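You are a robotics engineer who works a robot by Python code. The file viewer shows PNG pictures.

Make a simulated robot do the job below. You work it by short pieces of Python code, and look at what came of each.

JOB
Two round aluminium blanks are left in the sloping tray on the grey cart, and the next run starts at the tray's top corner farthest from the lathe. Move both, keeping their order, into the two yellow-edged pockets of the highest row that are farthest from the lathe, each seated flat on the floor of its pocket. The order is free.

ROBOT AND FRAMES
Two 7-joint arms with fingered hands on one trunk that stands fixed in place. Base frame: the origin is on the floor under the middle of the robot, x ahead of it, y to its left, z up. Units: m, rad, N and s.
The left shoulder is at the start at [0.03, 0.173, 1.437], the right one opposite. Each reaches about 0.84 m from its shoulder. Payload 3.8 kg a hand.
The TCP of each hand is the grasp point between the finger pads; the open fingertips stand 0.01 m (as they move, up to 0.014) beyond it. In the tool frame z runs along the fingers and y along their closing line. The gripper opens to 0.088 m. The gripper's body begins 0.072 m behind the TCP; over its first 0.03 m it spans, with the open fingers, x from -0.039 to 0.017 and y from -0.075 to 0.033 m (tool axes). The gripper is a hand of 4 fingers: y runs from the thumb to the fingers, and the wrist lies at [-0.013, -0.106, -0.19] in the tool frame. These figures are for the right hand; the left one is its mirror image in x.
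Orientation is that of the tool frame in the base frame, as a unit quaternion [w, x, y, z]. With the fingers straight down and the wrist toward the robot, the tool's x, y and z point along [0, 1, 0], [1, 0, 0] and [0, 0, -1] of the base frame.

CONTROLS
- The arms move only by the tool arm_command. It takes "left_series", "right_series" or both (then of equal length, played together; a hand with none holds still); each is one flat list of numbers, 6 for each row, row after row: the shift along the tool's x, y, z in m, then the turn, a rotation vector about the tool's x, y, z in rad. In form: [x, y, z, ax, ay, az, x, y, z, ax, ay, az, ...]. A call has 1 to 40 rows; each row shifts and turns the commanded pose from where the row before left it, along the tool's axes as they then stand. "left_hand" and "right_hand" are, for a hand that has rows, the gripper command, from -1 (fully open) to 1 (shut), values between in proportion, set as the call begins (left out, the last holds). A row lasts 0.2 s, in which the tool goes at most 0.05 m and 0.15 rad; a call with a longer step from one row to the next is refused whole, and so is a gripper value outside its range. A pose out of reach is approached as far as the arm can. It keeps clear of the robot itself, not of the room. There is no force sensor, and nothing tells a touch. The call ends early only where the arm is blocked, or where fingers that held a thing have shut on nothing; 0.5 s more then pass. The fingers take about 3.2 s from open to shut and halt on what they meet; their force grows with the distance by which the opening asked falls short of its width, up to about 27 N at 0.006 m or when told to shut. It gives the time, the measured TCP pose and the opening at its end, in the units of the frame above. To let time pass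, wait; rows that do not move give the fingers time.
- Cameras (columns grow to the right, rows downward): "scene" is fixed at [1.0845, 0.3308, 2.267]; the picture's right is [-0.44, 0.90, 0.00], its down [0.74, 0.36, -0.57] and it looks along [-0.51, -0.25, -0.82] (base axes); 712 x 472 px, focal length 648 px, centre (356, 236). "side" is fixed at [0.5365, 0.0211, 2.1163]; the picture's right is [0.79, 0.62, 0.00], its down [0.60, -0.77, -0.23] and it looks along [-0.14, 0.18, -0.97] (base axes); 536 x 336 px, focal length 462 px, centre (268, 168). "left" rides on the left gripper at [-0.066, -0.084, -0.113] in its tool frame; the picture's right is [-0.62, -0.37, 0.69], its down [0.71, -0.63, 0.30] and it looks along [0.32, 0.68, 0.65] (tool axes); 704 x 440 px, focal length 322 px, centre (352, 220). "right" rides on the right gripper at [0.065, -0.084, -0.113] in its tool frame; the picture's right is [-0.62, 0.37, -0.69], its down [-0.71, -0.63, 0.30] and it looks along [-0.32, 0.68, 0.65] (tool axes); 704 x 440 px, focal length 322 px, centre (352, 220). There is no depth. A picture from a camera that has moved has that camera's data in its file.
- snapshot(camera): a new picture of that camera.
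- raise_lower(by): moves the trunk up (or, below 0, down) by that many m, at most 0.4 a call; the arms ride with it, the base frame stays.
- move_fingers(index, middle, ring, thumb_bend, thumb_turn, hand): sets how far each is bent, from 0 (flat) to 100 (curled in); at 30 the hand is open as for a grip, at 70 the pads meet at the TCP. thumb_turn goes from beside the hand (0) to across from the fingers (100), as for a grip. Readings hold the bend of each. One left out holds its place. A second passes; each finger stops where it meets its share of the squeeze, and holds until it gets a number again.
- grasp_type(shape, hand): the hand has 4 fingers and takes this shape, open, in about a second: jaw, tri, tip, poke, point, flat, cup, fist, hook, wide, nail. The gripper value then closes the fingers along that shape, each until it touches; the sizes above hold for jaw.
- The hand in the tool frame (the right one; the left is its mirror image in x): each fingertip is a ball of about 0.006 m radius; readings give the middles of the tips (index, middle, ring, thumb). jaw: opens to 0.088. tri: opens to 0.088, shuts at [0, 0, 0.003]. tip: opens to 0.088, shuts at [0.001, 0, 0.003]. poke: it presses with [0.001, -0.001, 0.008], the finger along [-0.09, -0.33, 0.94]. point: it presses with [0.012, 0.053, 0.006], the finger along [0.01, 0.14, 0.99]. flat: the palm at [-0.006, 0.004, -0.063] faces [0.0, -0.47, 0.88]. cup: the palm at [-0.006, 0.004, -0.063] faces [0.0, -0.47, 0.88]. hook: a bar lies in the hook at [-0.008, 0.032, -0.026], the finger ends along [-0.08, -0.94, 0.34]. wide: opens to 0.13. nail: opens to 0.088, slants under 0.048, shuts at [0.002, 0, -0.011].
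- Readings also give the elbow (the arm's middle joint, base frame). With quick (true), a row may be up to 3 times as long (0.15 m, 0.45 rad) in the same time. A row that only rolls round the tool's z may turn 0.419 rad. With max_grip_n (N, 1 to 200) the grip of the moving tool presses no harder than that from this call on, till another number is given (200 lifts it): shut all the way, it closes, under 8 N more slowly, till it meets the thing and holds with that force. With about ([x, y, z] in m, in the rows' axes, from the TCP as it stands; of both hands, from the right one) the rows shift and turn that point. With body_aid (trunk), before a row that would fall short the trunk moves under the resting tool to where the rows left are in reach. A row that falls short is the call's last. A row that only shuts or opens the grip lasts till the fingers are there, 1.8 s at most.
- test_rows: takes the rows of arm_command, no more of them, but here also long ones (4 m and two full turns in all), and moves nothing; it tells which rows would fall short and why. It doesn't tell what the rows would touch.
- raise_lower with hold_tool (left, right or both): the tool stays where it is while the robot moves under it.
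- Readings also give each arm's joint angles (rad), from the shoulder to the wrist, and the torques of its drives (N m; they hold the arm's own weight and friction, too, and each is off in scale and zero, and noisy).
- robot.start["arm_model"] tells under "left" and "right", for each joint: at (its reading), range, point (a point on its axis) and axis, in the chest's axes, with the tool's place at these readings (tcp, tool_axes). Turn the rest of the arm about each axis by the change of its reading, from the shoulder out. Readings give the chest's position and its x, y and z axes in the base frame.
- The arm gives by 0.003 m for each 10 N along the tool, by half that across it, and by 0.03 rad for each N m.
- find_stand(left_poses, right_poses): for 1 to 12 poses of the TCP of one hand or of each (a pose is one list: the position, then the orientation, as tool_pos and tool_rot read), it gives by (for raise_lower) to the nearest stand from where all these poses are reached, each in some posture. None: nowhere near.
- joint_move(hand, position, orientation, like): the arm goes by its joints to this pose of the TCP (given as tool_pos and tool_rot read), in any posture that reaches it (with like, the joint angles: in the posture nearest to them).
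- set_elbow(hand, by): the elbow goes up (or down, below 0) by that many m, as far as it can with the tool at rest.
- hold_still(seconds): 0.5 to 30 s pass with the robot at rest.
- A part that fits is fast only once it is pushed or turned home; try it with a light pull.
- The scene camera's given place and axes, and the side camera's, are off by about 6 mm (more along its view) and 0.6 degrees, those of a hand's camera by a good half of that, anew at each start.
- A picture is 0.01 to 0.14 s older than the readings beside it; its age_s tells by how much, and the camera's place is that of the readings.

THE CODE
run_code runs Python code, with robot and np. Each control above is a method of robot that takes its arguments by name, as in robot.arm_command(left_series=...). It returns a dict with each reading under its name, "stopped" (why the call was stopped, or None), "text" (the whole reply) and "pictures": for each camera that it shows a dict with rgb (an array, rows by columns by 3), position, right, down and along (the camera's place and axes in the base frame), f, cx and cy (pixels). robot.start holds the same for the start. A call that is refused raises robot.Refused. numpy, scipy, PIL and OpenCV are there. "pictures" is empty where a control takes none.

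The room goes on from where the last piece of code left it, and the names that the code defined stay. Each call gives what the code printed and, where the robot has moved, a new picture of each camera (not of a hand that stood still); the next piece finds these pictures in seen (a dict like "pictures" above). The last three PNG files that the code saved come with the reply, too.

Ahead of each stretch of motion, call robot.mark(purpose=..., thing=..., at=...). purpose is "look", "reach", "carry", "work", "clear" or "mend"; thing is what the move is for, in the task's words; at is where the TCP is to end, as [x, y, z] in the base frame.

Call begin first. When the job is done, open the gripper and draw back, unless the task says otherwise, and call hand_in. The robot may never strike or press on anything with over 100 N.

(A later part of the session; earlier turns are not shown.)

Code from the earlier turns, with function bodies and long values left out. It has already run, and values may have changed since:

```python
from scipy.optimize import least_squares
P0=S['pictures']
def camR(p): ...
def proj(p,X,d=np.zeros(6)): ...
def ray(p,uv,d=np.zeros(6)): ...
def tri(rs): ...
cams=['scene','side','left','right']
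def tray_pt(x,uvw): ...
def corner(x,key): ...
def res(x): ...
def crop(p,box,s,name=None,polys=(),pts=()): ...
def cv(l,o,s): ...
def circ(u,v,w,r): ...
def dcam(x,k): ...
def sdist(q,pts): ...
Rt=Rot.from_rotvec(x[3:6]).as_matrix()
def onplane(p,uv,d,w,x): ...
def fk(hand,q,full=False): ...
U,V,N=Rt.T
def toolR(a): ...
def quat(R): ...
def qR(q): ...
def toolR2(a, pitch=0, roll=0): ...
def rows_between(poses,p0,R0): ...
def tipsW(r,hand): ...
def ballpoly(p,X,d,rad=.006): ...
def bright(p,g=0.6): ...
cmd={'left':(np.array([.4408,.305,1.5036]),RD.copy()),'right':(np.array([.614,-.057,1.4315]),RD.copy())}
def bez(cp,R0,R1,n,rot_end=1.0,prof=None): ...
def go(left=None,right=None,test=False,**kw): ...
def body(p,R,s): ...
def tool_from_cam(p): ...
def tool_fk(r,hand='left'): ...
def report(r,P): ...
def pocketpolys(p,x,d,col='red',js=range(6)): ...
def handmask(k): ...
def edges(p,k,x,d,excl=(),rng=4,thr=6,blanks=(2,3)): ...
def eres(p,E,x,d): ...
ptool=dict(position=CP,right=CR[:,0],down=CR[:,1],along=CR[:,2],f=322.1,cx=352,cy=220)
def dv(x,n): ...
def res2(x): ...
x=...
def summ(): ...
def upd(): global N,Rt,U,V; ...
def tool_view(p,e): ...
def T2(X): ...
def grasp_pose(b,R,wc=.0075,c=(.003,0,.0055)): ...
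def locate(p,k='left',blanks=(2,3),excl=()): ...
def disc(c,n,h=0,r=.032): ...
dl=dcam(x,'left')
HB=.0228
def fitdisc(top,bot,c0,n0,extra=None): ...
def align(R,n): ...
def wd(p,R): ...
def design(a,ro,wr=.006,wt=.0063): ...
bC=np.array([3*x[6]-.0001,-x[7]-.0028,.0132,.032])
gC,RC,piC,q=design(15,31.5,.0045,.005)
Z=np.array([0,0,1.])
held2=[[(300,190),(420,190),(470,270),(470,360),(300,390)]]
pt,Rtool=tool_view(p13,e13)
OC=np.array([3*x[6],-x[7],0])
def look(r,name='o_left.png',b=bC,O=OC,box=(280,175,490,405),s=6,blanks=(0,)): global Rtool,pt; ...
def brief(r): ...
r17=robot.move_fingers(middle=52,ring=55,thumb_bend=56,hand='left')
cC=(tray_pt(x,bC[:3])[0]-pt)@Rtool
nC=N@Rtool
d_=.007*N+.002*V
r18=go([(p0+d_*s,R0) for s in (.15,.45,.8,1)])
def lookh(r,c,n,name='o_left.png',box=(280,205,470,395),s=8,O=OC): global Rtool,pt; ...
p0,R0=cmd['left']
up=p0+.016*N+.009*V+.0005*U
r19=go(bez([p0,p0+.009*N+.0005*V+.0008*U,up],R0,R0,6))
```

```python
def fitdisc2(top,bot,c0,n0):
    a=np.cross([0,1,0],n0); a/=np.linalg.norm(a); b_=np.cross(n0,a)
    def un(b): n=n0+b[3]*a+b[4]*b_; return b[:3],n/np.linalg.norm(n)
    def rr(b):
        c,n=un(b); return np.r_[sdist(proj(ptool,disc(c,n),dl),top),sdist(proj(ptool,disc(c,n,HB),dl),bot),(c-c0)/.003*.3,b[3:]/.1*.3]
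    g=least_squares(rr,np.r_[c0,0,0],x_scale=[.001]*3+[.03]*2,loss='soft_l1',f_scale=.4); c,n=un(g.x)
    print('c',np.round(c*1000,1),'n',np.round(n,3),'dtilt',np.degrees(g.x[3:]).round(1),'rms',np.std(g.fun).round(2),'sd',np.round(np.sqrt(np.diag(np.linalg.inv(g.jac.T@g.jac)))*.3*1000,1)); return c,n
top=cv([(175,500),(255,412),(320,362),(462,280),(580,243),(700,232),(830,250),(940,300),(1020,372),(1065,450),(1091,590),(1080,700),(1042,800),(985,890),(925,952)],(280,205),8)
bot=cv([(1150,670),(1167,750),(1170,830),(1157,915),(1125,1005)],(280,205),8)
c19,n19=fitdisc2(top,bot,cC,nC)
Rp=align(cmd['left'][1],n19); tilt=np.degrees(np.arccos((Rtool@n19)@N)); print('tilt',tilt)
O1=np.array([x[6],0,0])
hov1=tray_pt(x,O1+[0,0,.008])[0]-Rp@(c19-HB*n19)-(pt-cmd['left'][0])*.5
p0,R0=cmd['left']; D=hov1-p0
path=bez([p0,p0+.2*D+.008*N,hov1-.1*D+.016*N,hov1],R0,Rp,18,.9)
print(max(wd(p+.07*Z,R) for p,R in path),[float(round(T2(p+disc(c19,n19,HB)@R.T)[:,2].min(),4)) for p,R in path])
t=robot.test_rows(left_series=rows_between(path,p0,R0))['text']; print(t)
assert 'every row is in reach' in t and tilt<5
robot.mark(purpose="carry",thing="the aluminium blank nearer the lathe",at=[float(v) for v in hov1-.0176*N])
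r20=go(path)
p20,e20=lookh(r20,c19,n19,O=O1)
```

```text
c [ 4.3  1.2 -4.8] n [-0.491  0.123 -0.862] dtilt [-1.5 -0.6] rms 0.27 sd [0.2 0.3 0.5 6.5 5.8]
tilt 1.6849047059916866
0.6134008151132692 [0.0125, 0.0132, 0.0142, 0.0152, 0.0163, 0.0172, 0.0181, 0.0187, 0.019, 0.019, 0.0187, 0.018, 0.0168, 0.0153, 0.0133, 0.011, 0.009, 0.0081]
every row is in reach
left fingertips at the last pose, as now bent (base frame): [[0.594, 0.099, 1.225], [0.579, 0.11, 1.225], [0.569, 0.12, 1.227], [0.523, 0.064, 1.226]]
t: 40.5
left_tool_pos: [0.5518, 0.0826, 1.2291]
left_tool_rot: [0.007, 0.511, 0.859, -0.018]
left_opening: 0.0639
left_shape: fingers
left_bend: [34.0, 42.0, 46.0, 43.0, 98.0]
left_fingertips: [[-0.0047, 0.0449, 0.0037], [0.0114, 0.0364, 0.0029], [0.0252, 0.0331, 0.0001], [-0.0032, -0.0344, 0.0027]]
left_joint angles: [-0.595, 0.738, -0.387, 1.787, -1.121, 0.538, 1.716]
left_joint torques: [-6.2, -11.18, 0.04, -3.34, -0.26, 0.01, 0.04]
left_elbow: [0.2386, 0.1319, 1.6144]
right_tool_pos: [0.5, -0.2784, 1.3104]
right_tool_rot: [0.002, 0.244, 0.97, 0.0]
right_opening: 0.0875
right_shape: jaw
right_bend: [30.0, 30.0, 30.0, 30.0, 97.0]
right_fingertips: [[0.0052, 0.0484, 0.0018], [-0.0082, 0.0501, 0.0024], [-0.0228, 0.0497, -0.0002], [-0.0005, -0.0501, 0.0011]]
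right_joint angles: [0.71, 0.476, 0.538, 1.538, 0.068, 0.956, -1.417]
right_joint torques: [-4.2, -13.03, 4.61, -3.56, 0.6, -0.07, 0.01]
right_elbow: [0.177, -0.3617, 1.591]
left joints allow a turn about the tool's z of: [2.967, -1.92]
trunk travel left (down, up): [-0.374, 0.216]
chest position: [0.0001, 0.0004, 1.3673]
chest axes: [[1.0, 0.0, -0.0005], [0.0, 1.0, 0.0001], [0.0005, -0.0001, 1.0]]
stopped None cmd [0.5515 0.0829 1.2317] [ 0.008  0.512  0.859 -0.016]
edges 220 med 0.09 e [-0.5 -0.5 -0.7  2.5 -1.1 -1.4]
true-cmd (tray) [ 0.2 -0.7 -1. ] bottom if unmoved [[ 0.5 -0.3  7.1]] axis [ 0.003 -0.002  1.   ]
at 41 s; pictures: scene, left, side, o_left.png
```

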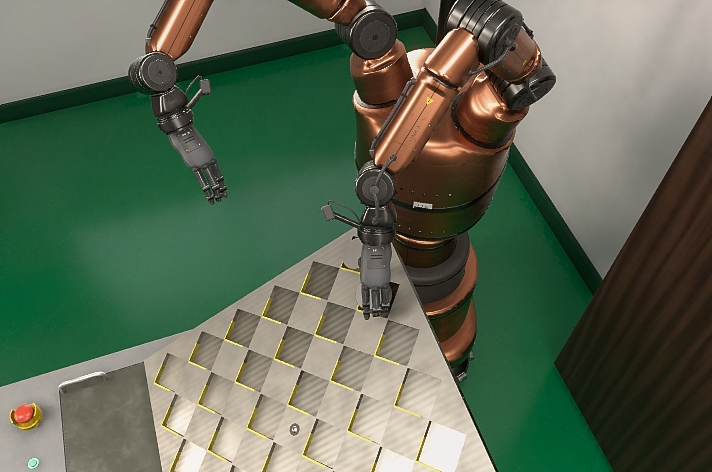

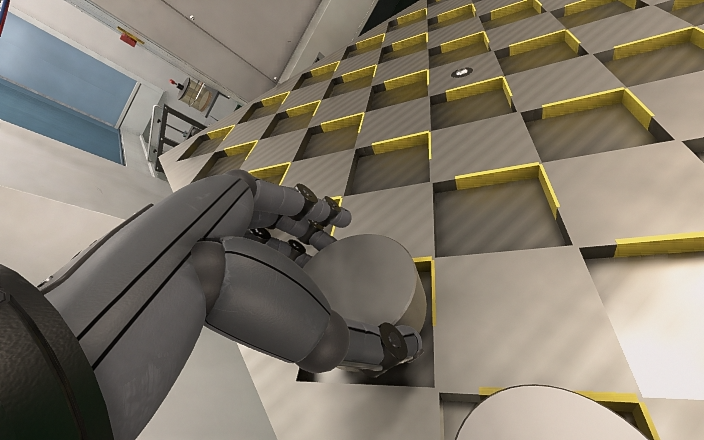

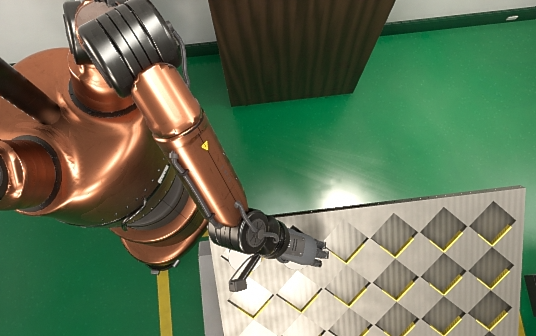

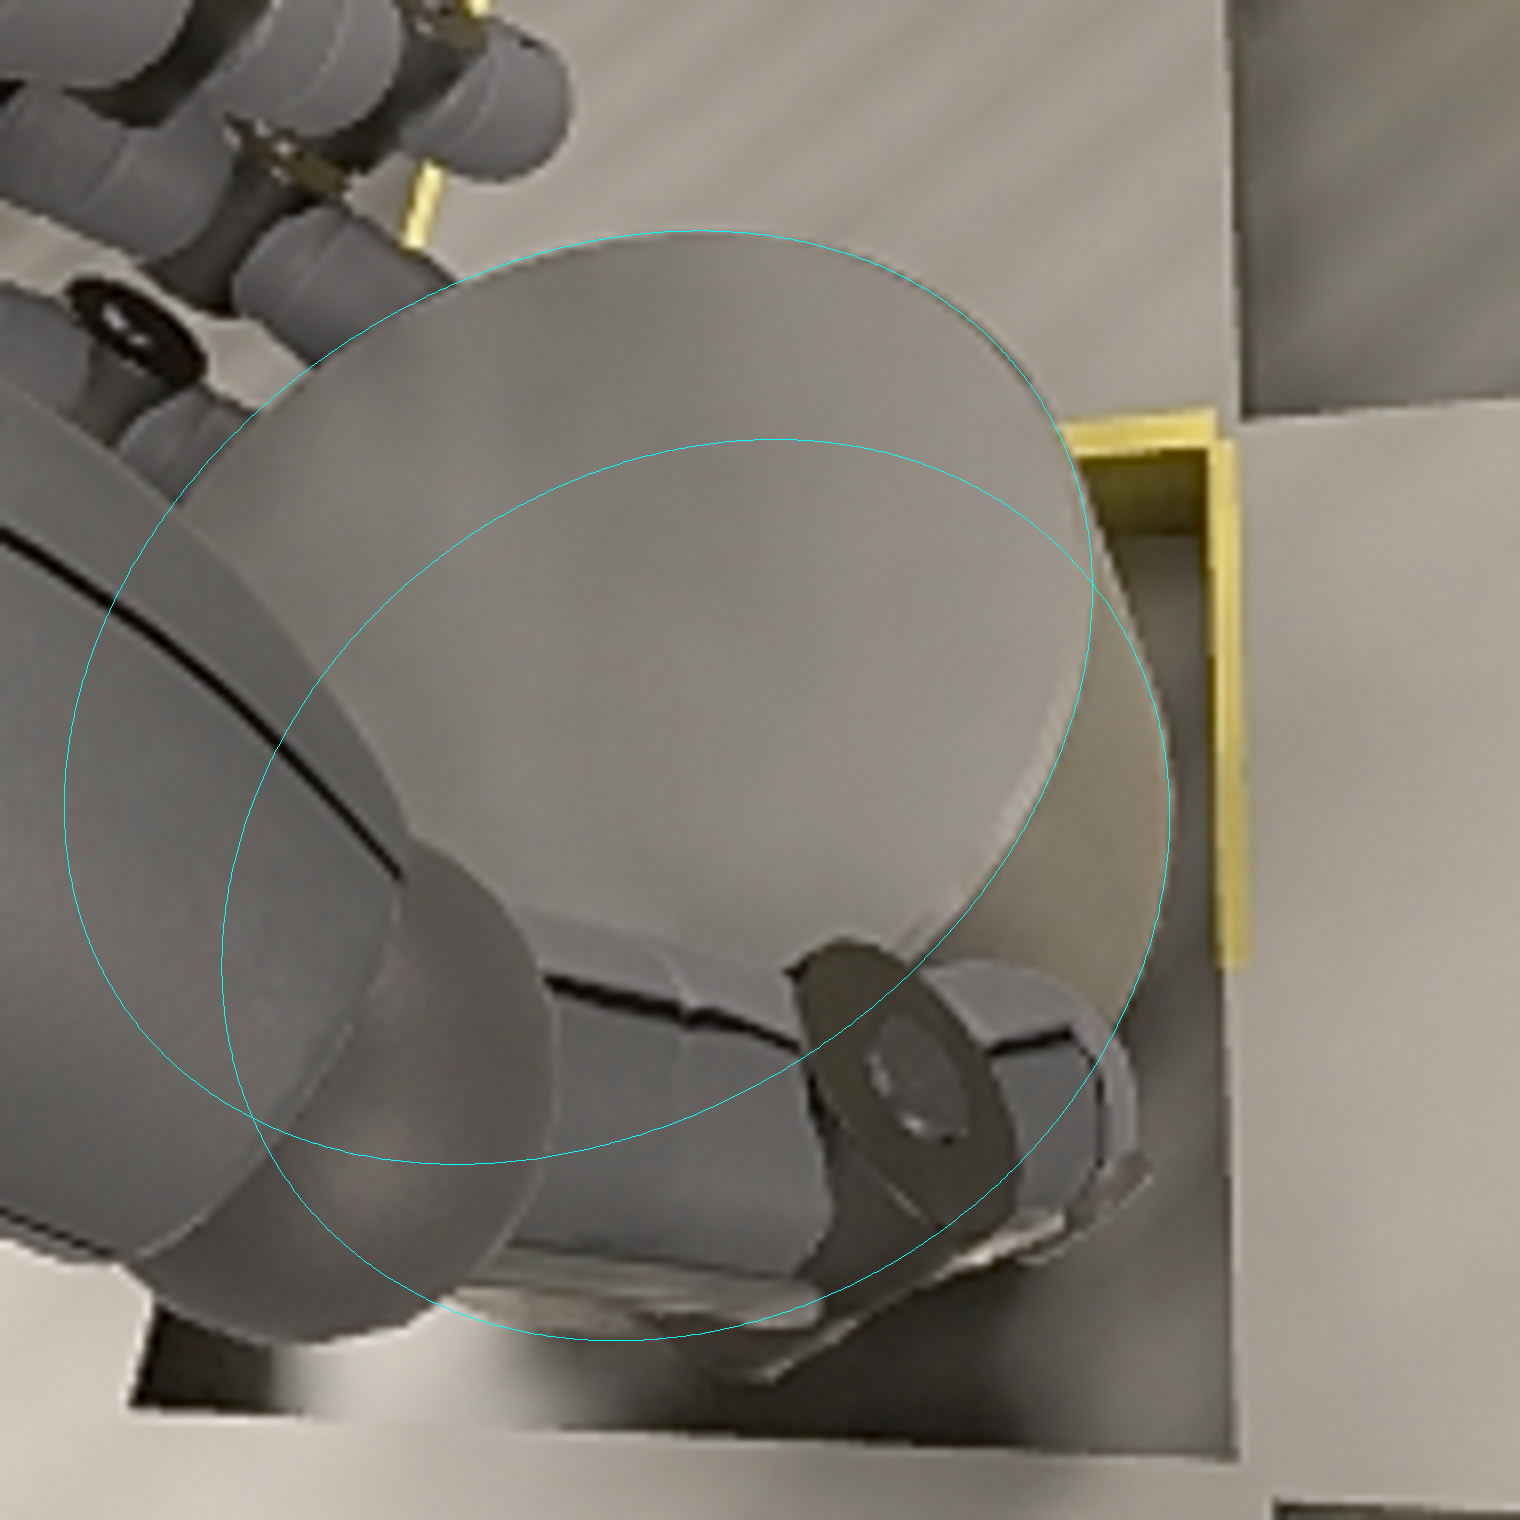

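```python
p0,R0=cmd['left']; c=-.0005*U+.0002*V
path=[(p0+c*.6-.001*N,R0),(p0+c-.004*N,R0),(p0+c-.0075*N,R0),(p0+c-.011*N-.0005*V,R0),(p0+c-.0145*N-.0013*V,R0),(p0+c-.017*N-.0018*V,R0)]
robot.mark(purpose="carry",thing="the aluminium blank nearer the lathe",at=[float(v) for v in path[-1][0]])
r21=go(path)
p21,e21=lookh(r21,c19,n19,O=O1,s=6)
print(np.round((T2(pt+np.array(r21['left_fingertips'])@Rtool.T)-O1)*1000,1))
```

```text
t: 42.0
left_tool_pos: [0.5459, 0.088, 1.2133]
left_tool_rot: [0.009, 0.511, 0.859, -0.014]
left_opening: 0.0639
left_shape: fingers
left_bend: [34.0, 42.0, 46.0, 43.0, 98.0]
left_fingertips: [[-0.0047, 0.0449, 0.0037], [0.0114, 0.0364, 0.0029], [0.0252, 0.0331, 0.0001], [-0.0032, -0.0344, 0.0027]]
left_joint angles: [-0.62, 0.763, -0.436, 1.827, -1.187, 0.482, 1.805]
left_joint torques: [-6.17, -10.52, -0.54, -2.77, -0.25, 0.09, 0.06]
left_elbow: [0.2415, 0.1219, 1.6102]
right_tool_pos: [0.4999, -0.2786, 1.3104]
right_tool_rot: [0.002, 0.244, 0.97, 0.0]
right_opening: 0.0875
right_shape: jaw
right_bend: [30.0, 30.0, 30.0, 30.0, 97.0]
right_fingertips: [[0.0052, 0.0484, 0.0018], [-0.0082, 0.0501, 0.0024], [-0.0228, 0.0497, -0.0002], [-0.0005, -0.0501, 0.0011]]
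right_joint angles: [0.71, 0.476, 0.538, 1.538, 0.066, 0.956, -1.417]
right_joint torques: [-4.06, -12.77, 4.5, -3.27, 0.58, -0.05, 0.02]
right_elbow: [0.177, -0.3617, 1.591]
left joints allow a turn about the tool's z of: [3.142, -2.094]
trunk travel left (down, up): [-0.374, 0.216]
chest position: [0.0, 0.0002, 1.3673]
chest axes: [[1.0, 0.0, -0.0004], [0.0, 1.0, 0.0002], [0.0004, -0.0002, 1.0]]
stopped None cmd [0.5463 0.0874 1.216 ] [ 0.008  0.512  0.859 -0.016]
edges 210 med 0.08 e [-0.3 -1.4 -1.5  0.5  0.5  1. ]
true-cmd (tray) [-0.2 -0.2  0.2] bottom if unmoved [[-0.3 -1.5 -8.8]] axis [-0.003  0.     1.   ]
[[ 38.8 -24.4  16.7]
 [ 35.2  -8.5   8.4]
 [ 36.    5.1   3.6]
 [-36.8  -2.3   6.8]]
at 42 s; pictures: scene, left, side, o_left.png
```

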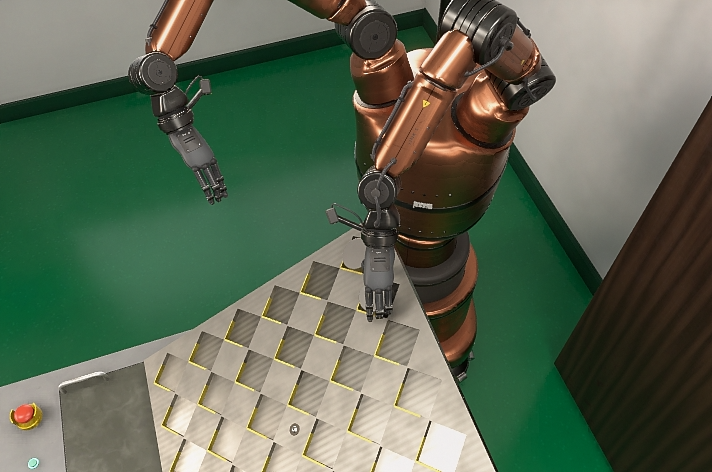

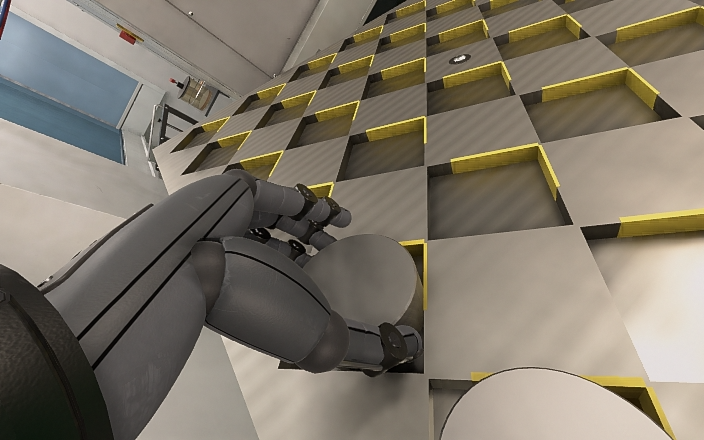

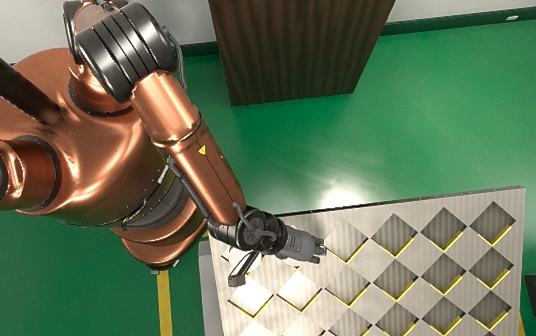

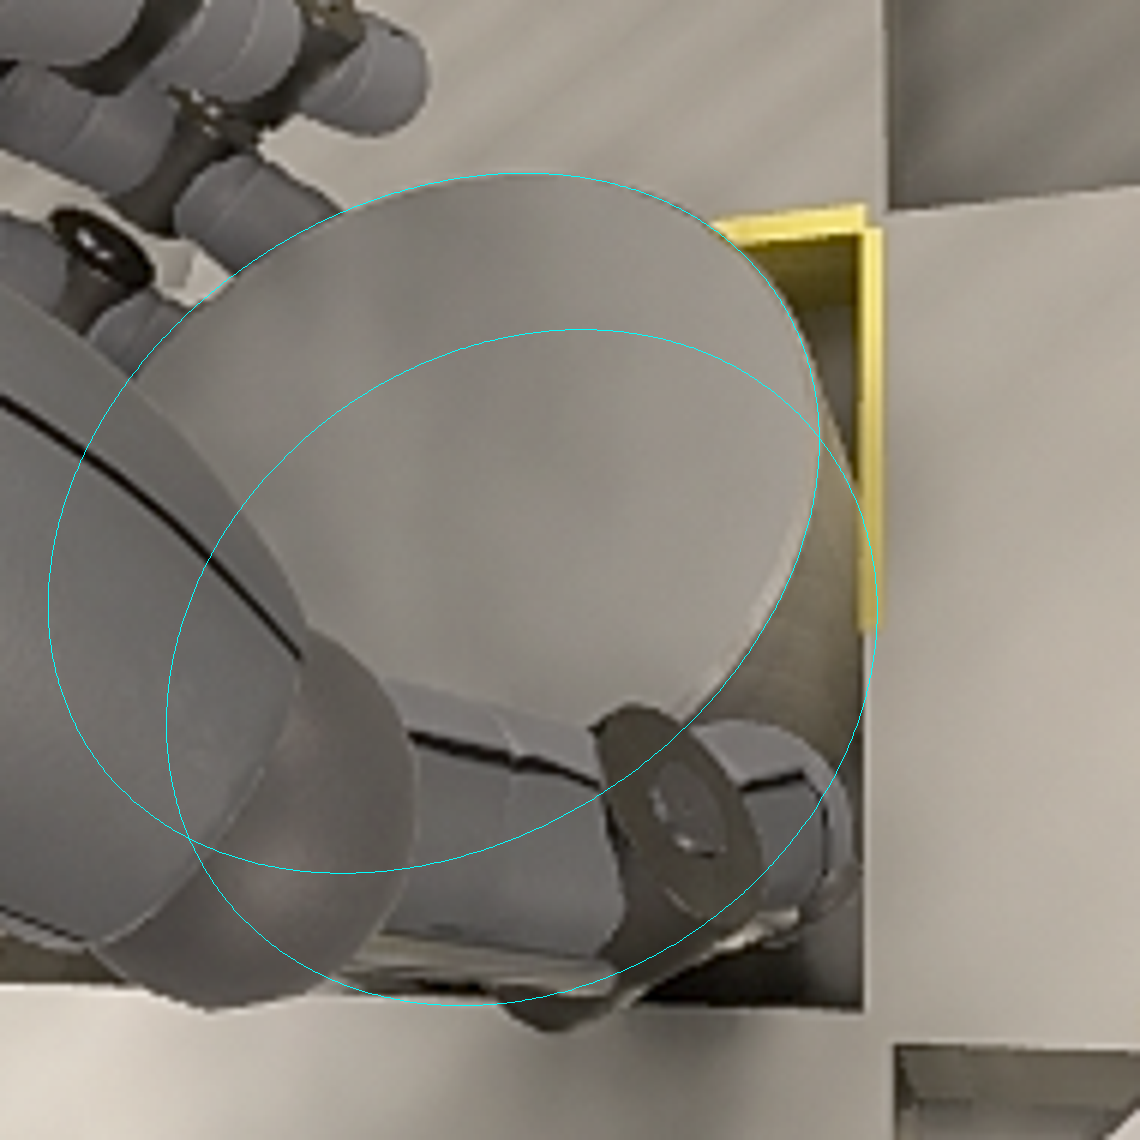

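```python
p0,R0=cmd['left']; away=np.array([.50,.25,1.38])
robot.mark(purpose="clear",thing="the aluminium blank in the second pocket",at=[float(v) for v in away])
r22=robot.move_fingers(middle=35,ring=39,thumb_bend=39,hand='left'); brief(r22)
b1=np.array([x[6]-.0002,-.0026,.0132,.032])
p22,e22=look(r22,b=b1,O=O1)
```

```text
{'t': 43.2, 'left_opening': 0.0695, 'left_bend': [34.0, 35.0, 39.0, 41.0, 97.0], 'left_fingertips': [[-0.0047, 0.0449, 0.0037], [0.011, 0.0445, 0.0032], [0.0248, 0.0401, 0.0017], [-0.0027, -0.0387, 0.0039]], 'left_joint torques': [-4.65, -9.12, -0.95, -2.0, -0.13, 0.44, 0.08], 'stopped': None}
edges 211 med 0.09 e [-0.3 -0.7 -1.5 -0.1  0.5  0.9]
true-cmd (tray) [-0.6 -0.5  0.6] [-0.29  0.06  0.05]
[[ 38.3 -24.7  17.2]
 [ 42.5 -11.5   9.9]
 [ 42.2   1.8   3.8]
 [-41.2  -1.6   5.4]] gaps [6.4 5.6 4.7 3. ]
at 43 s; pictures: scene, left, side, o_left.png
```

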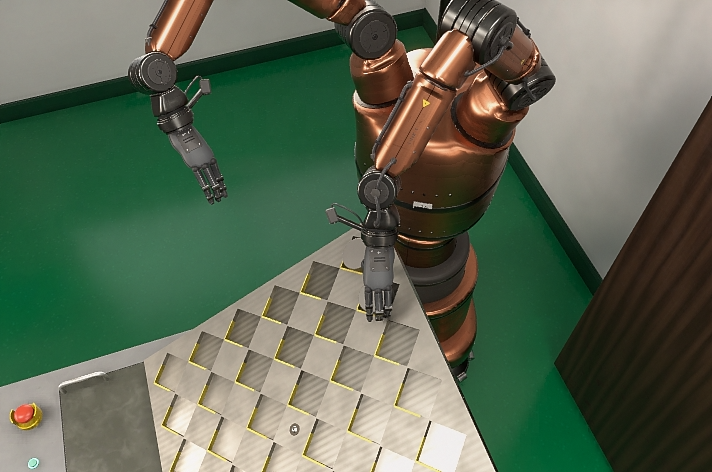

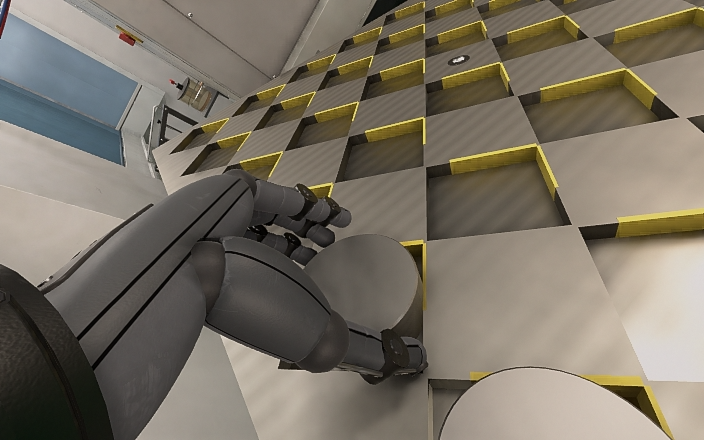

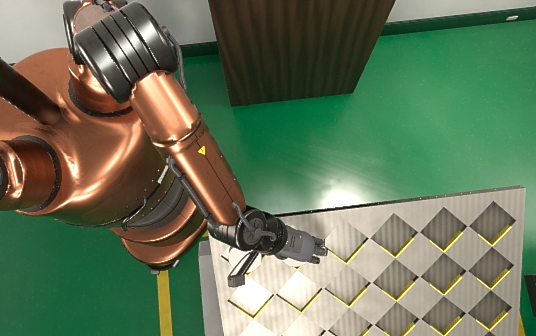

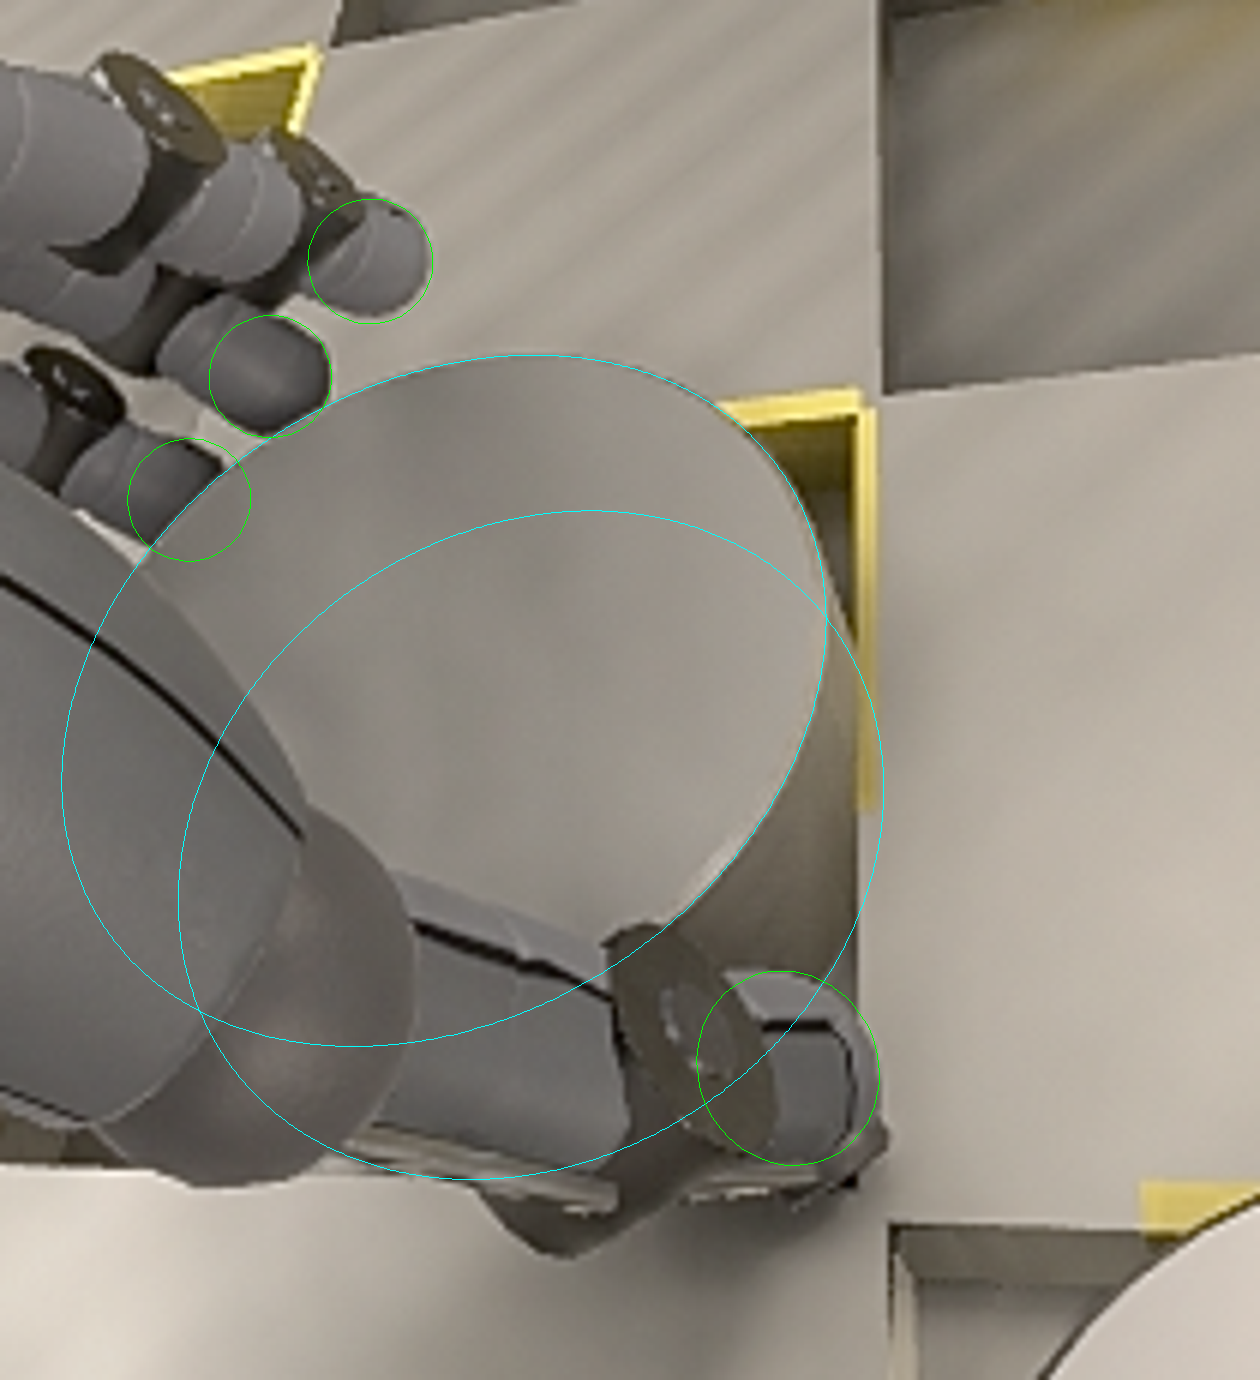

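```python
p0,R0=cmd['left']; away=np.array([.47,.24,1.38])
rise=[(p0+.006*N,R0),(p0+.016*N,R0),(p0+.03*N,R0)]; t0=rise[-1][0]
back=bez([t0,t0+.06*N+.02*Z,away],R0,R0,11,prof=lambda t:.6*(1-np.cos(np.pi*t))/2+.4*np.sin(np.pi*t/2))
t=robot.test_rows(left_series=rows_between(rise+back,p0,R0))['text']; print(t)
assert 'every row is in reach' in t
robot.mark(purpose="clear",thing="the aluminium blank in the second pocket",at=[float(v) for v in away])
r23=go(rise+back,left_hand=-1.0)
F={k:robot.snapshot(camera=k)['pictures'][k] for k in cams}
for k,box,s,n in [('scene',(320,215,450,345),9,0),('side',(205,205,345,295),10,1)]:
    crop(F[k],box,s,f'f_{k}.png',[(proj(P0[k],tray_pt(x,circ(i*x[6]-.0003,-.0026,.0132,.032)),dv(x,n)),'cyan') for i in (0,1)]+pocketpolys(P0[k],x,dv(x,n)))
```

```text
every row is in reach
left fingertips at the last pose, as now bent (base frame): [[0.512, 0.256, 1.373], [0.503, 0.27, 1.373], [0.493, 0.281, 1.374], [0.437, 0.218, 1.375]]
t: 46.4
left_tool_pos: [0.4701, 0.2405, 1.3767]
left_tool_rot: [0.009, 0.511, 0.86, -0.013]
left_opening: 0.0828
left_shape: jaw
left_bend: [30.0, 30.0, 30.0, 34.0, 97.0]
left_fingertips: [[-0.0049, 0.0483, 0.0017], [0.0089, 0.0506, 0.0034], [0.0231, 0.0512, -0.0005], [-0.0001, -0.0501, 0.001]]
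left_joint angles: [-0.469, 0.105, -0.386, 1.993, -0.983, 0.705, 1.166]
left_joint torques: [-3.39, -3.75, 1.17, -3.48, -0.15, -0.26, 0.02]
left_elbow: [0.0963, 0.2649, 1.6704]
right_tool_pos: [0.4996, -0.2783, 1.3106]
right_tool_rot: [0.002, 0.244, 0.97, 0.0]
right_opening: 0.0875
right_shape: jaw
right_bend: [30.0, 30.0, 30.0, 30.0, 97.0]
right_fingertips: [[0.0052, 0.0484, 0.0018], [-0.0082, 0.0501, 0.0024], [-0.0228, 0.0497, -0.0002], [-0.0005, -0.0501, 0.0011]]
right_joint angles: [0.71, 0.476, 0.538, 1.538, 0.068, 0.956, -1.417]
right_joint torques: [-4.16, -13.06, 4.51, -3.34, 0.61, -0.08, 0.03]
right_elbow: [0.177, -0.3617, 1.591]
left joints allow a turn about the tool's z of: [0.349, -2.269]
trunk travel left (down, up): [-0.374, 0.216]
chest position: [0.0001, -0.0002, 1.3672]
chest axes: [[1.0, 0.0, -0.0002], [0.0, 1.0, 0.0], [0.0002, 0.0, 1.0]]
stopped None cmd [0.47 0.24 1.38] [ 0.008  0.512  0.859 -0.016]
at 46 s; pictures: scene, left, side, f_scene.png, f_side.png
```

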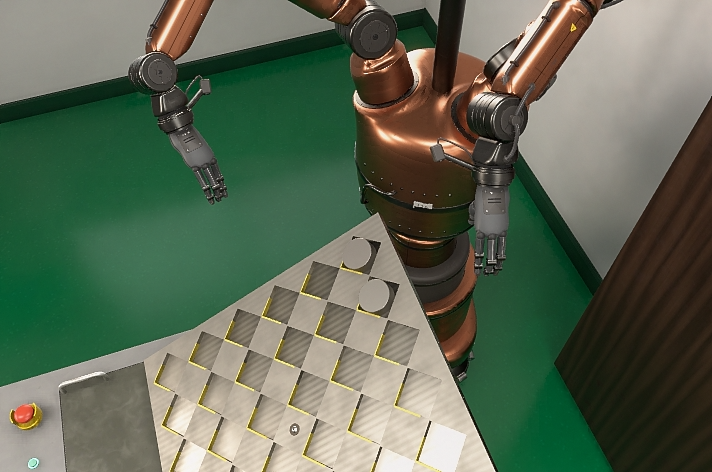

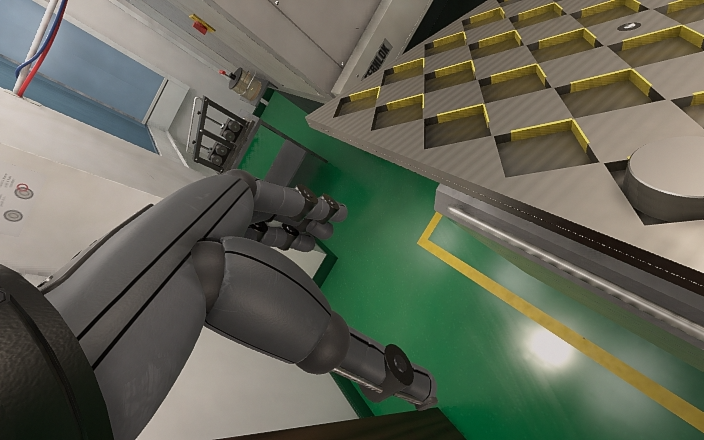

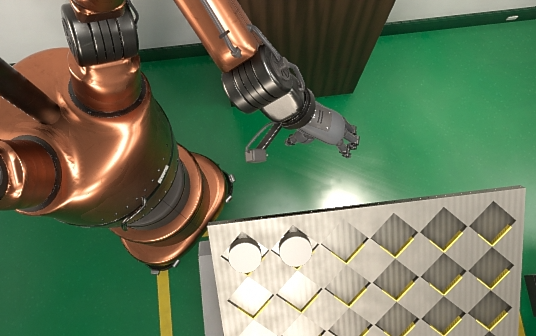

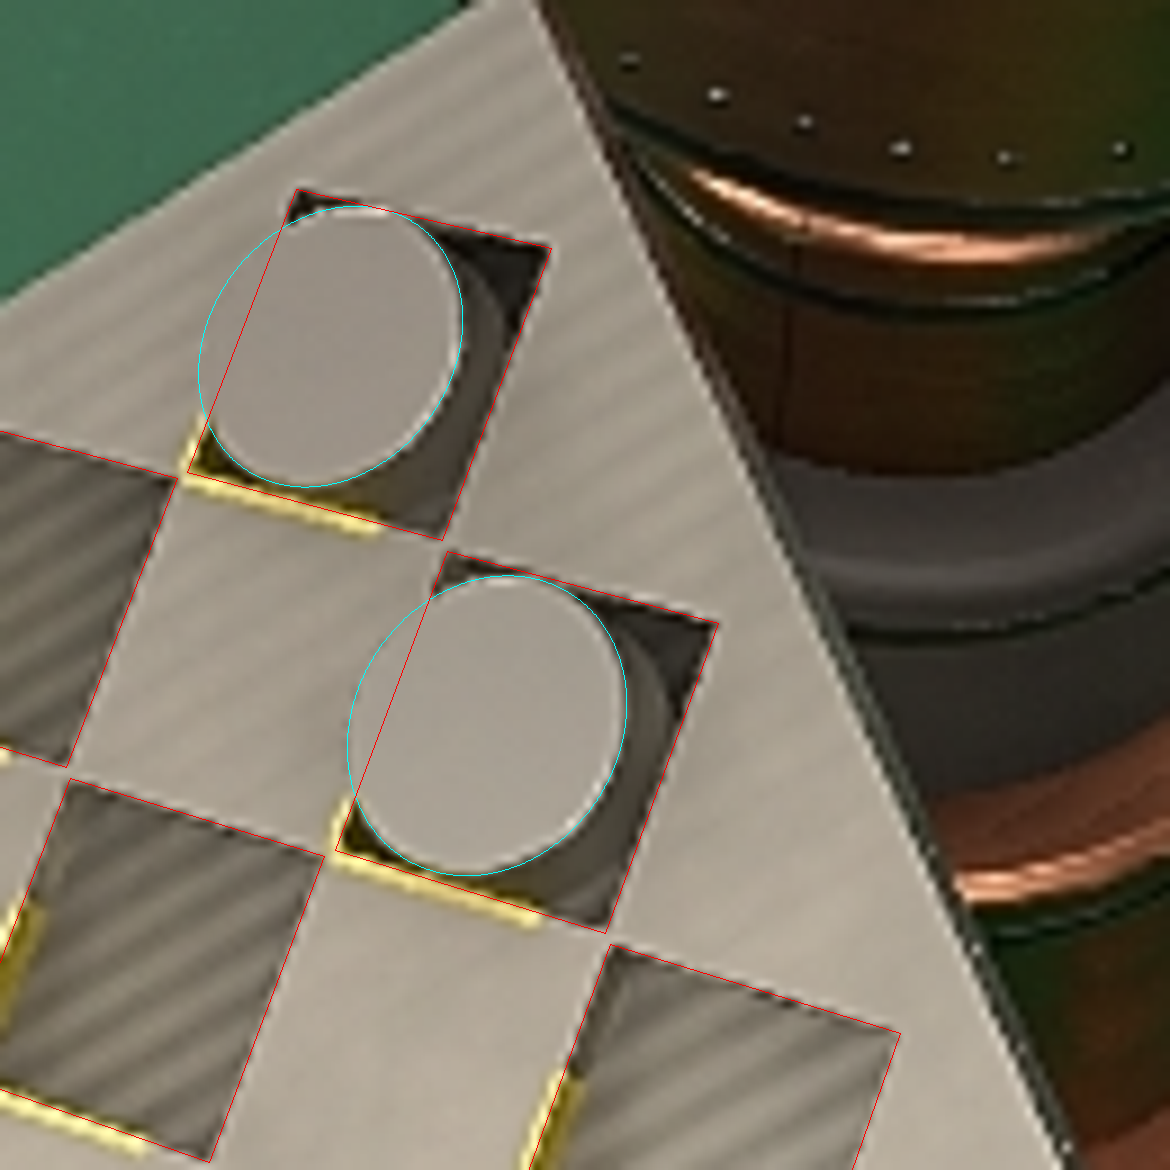

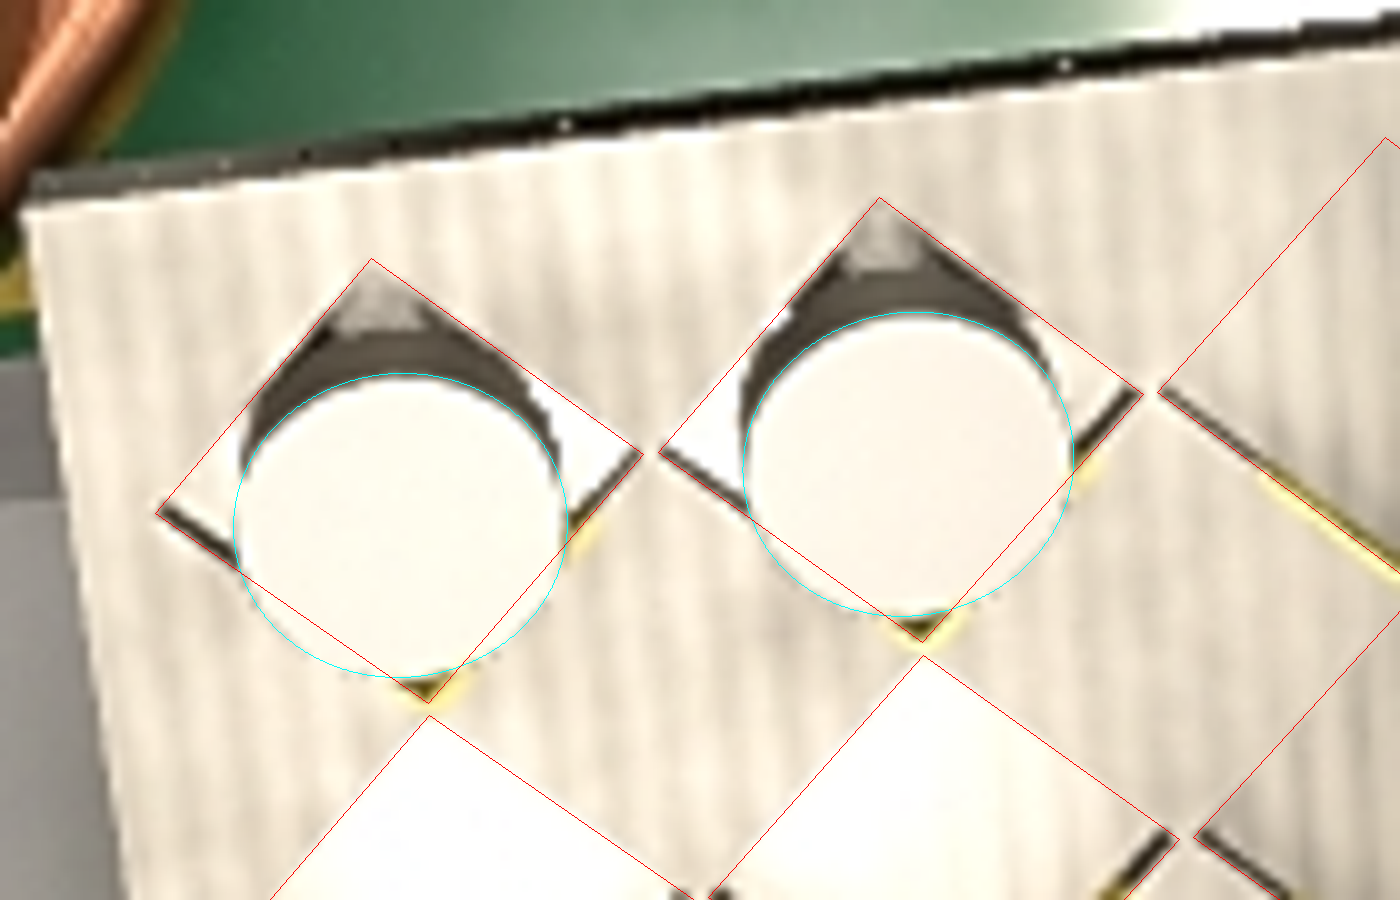

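Request:
hand_in()

```text
Handed in.
```

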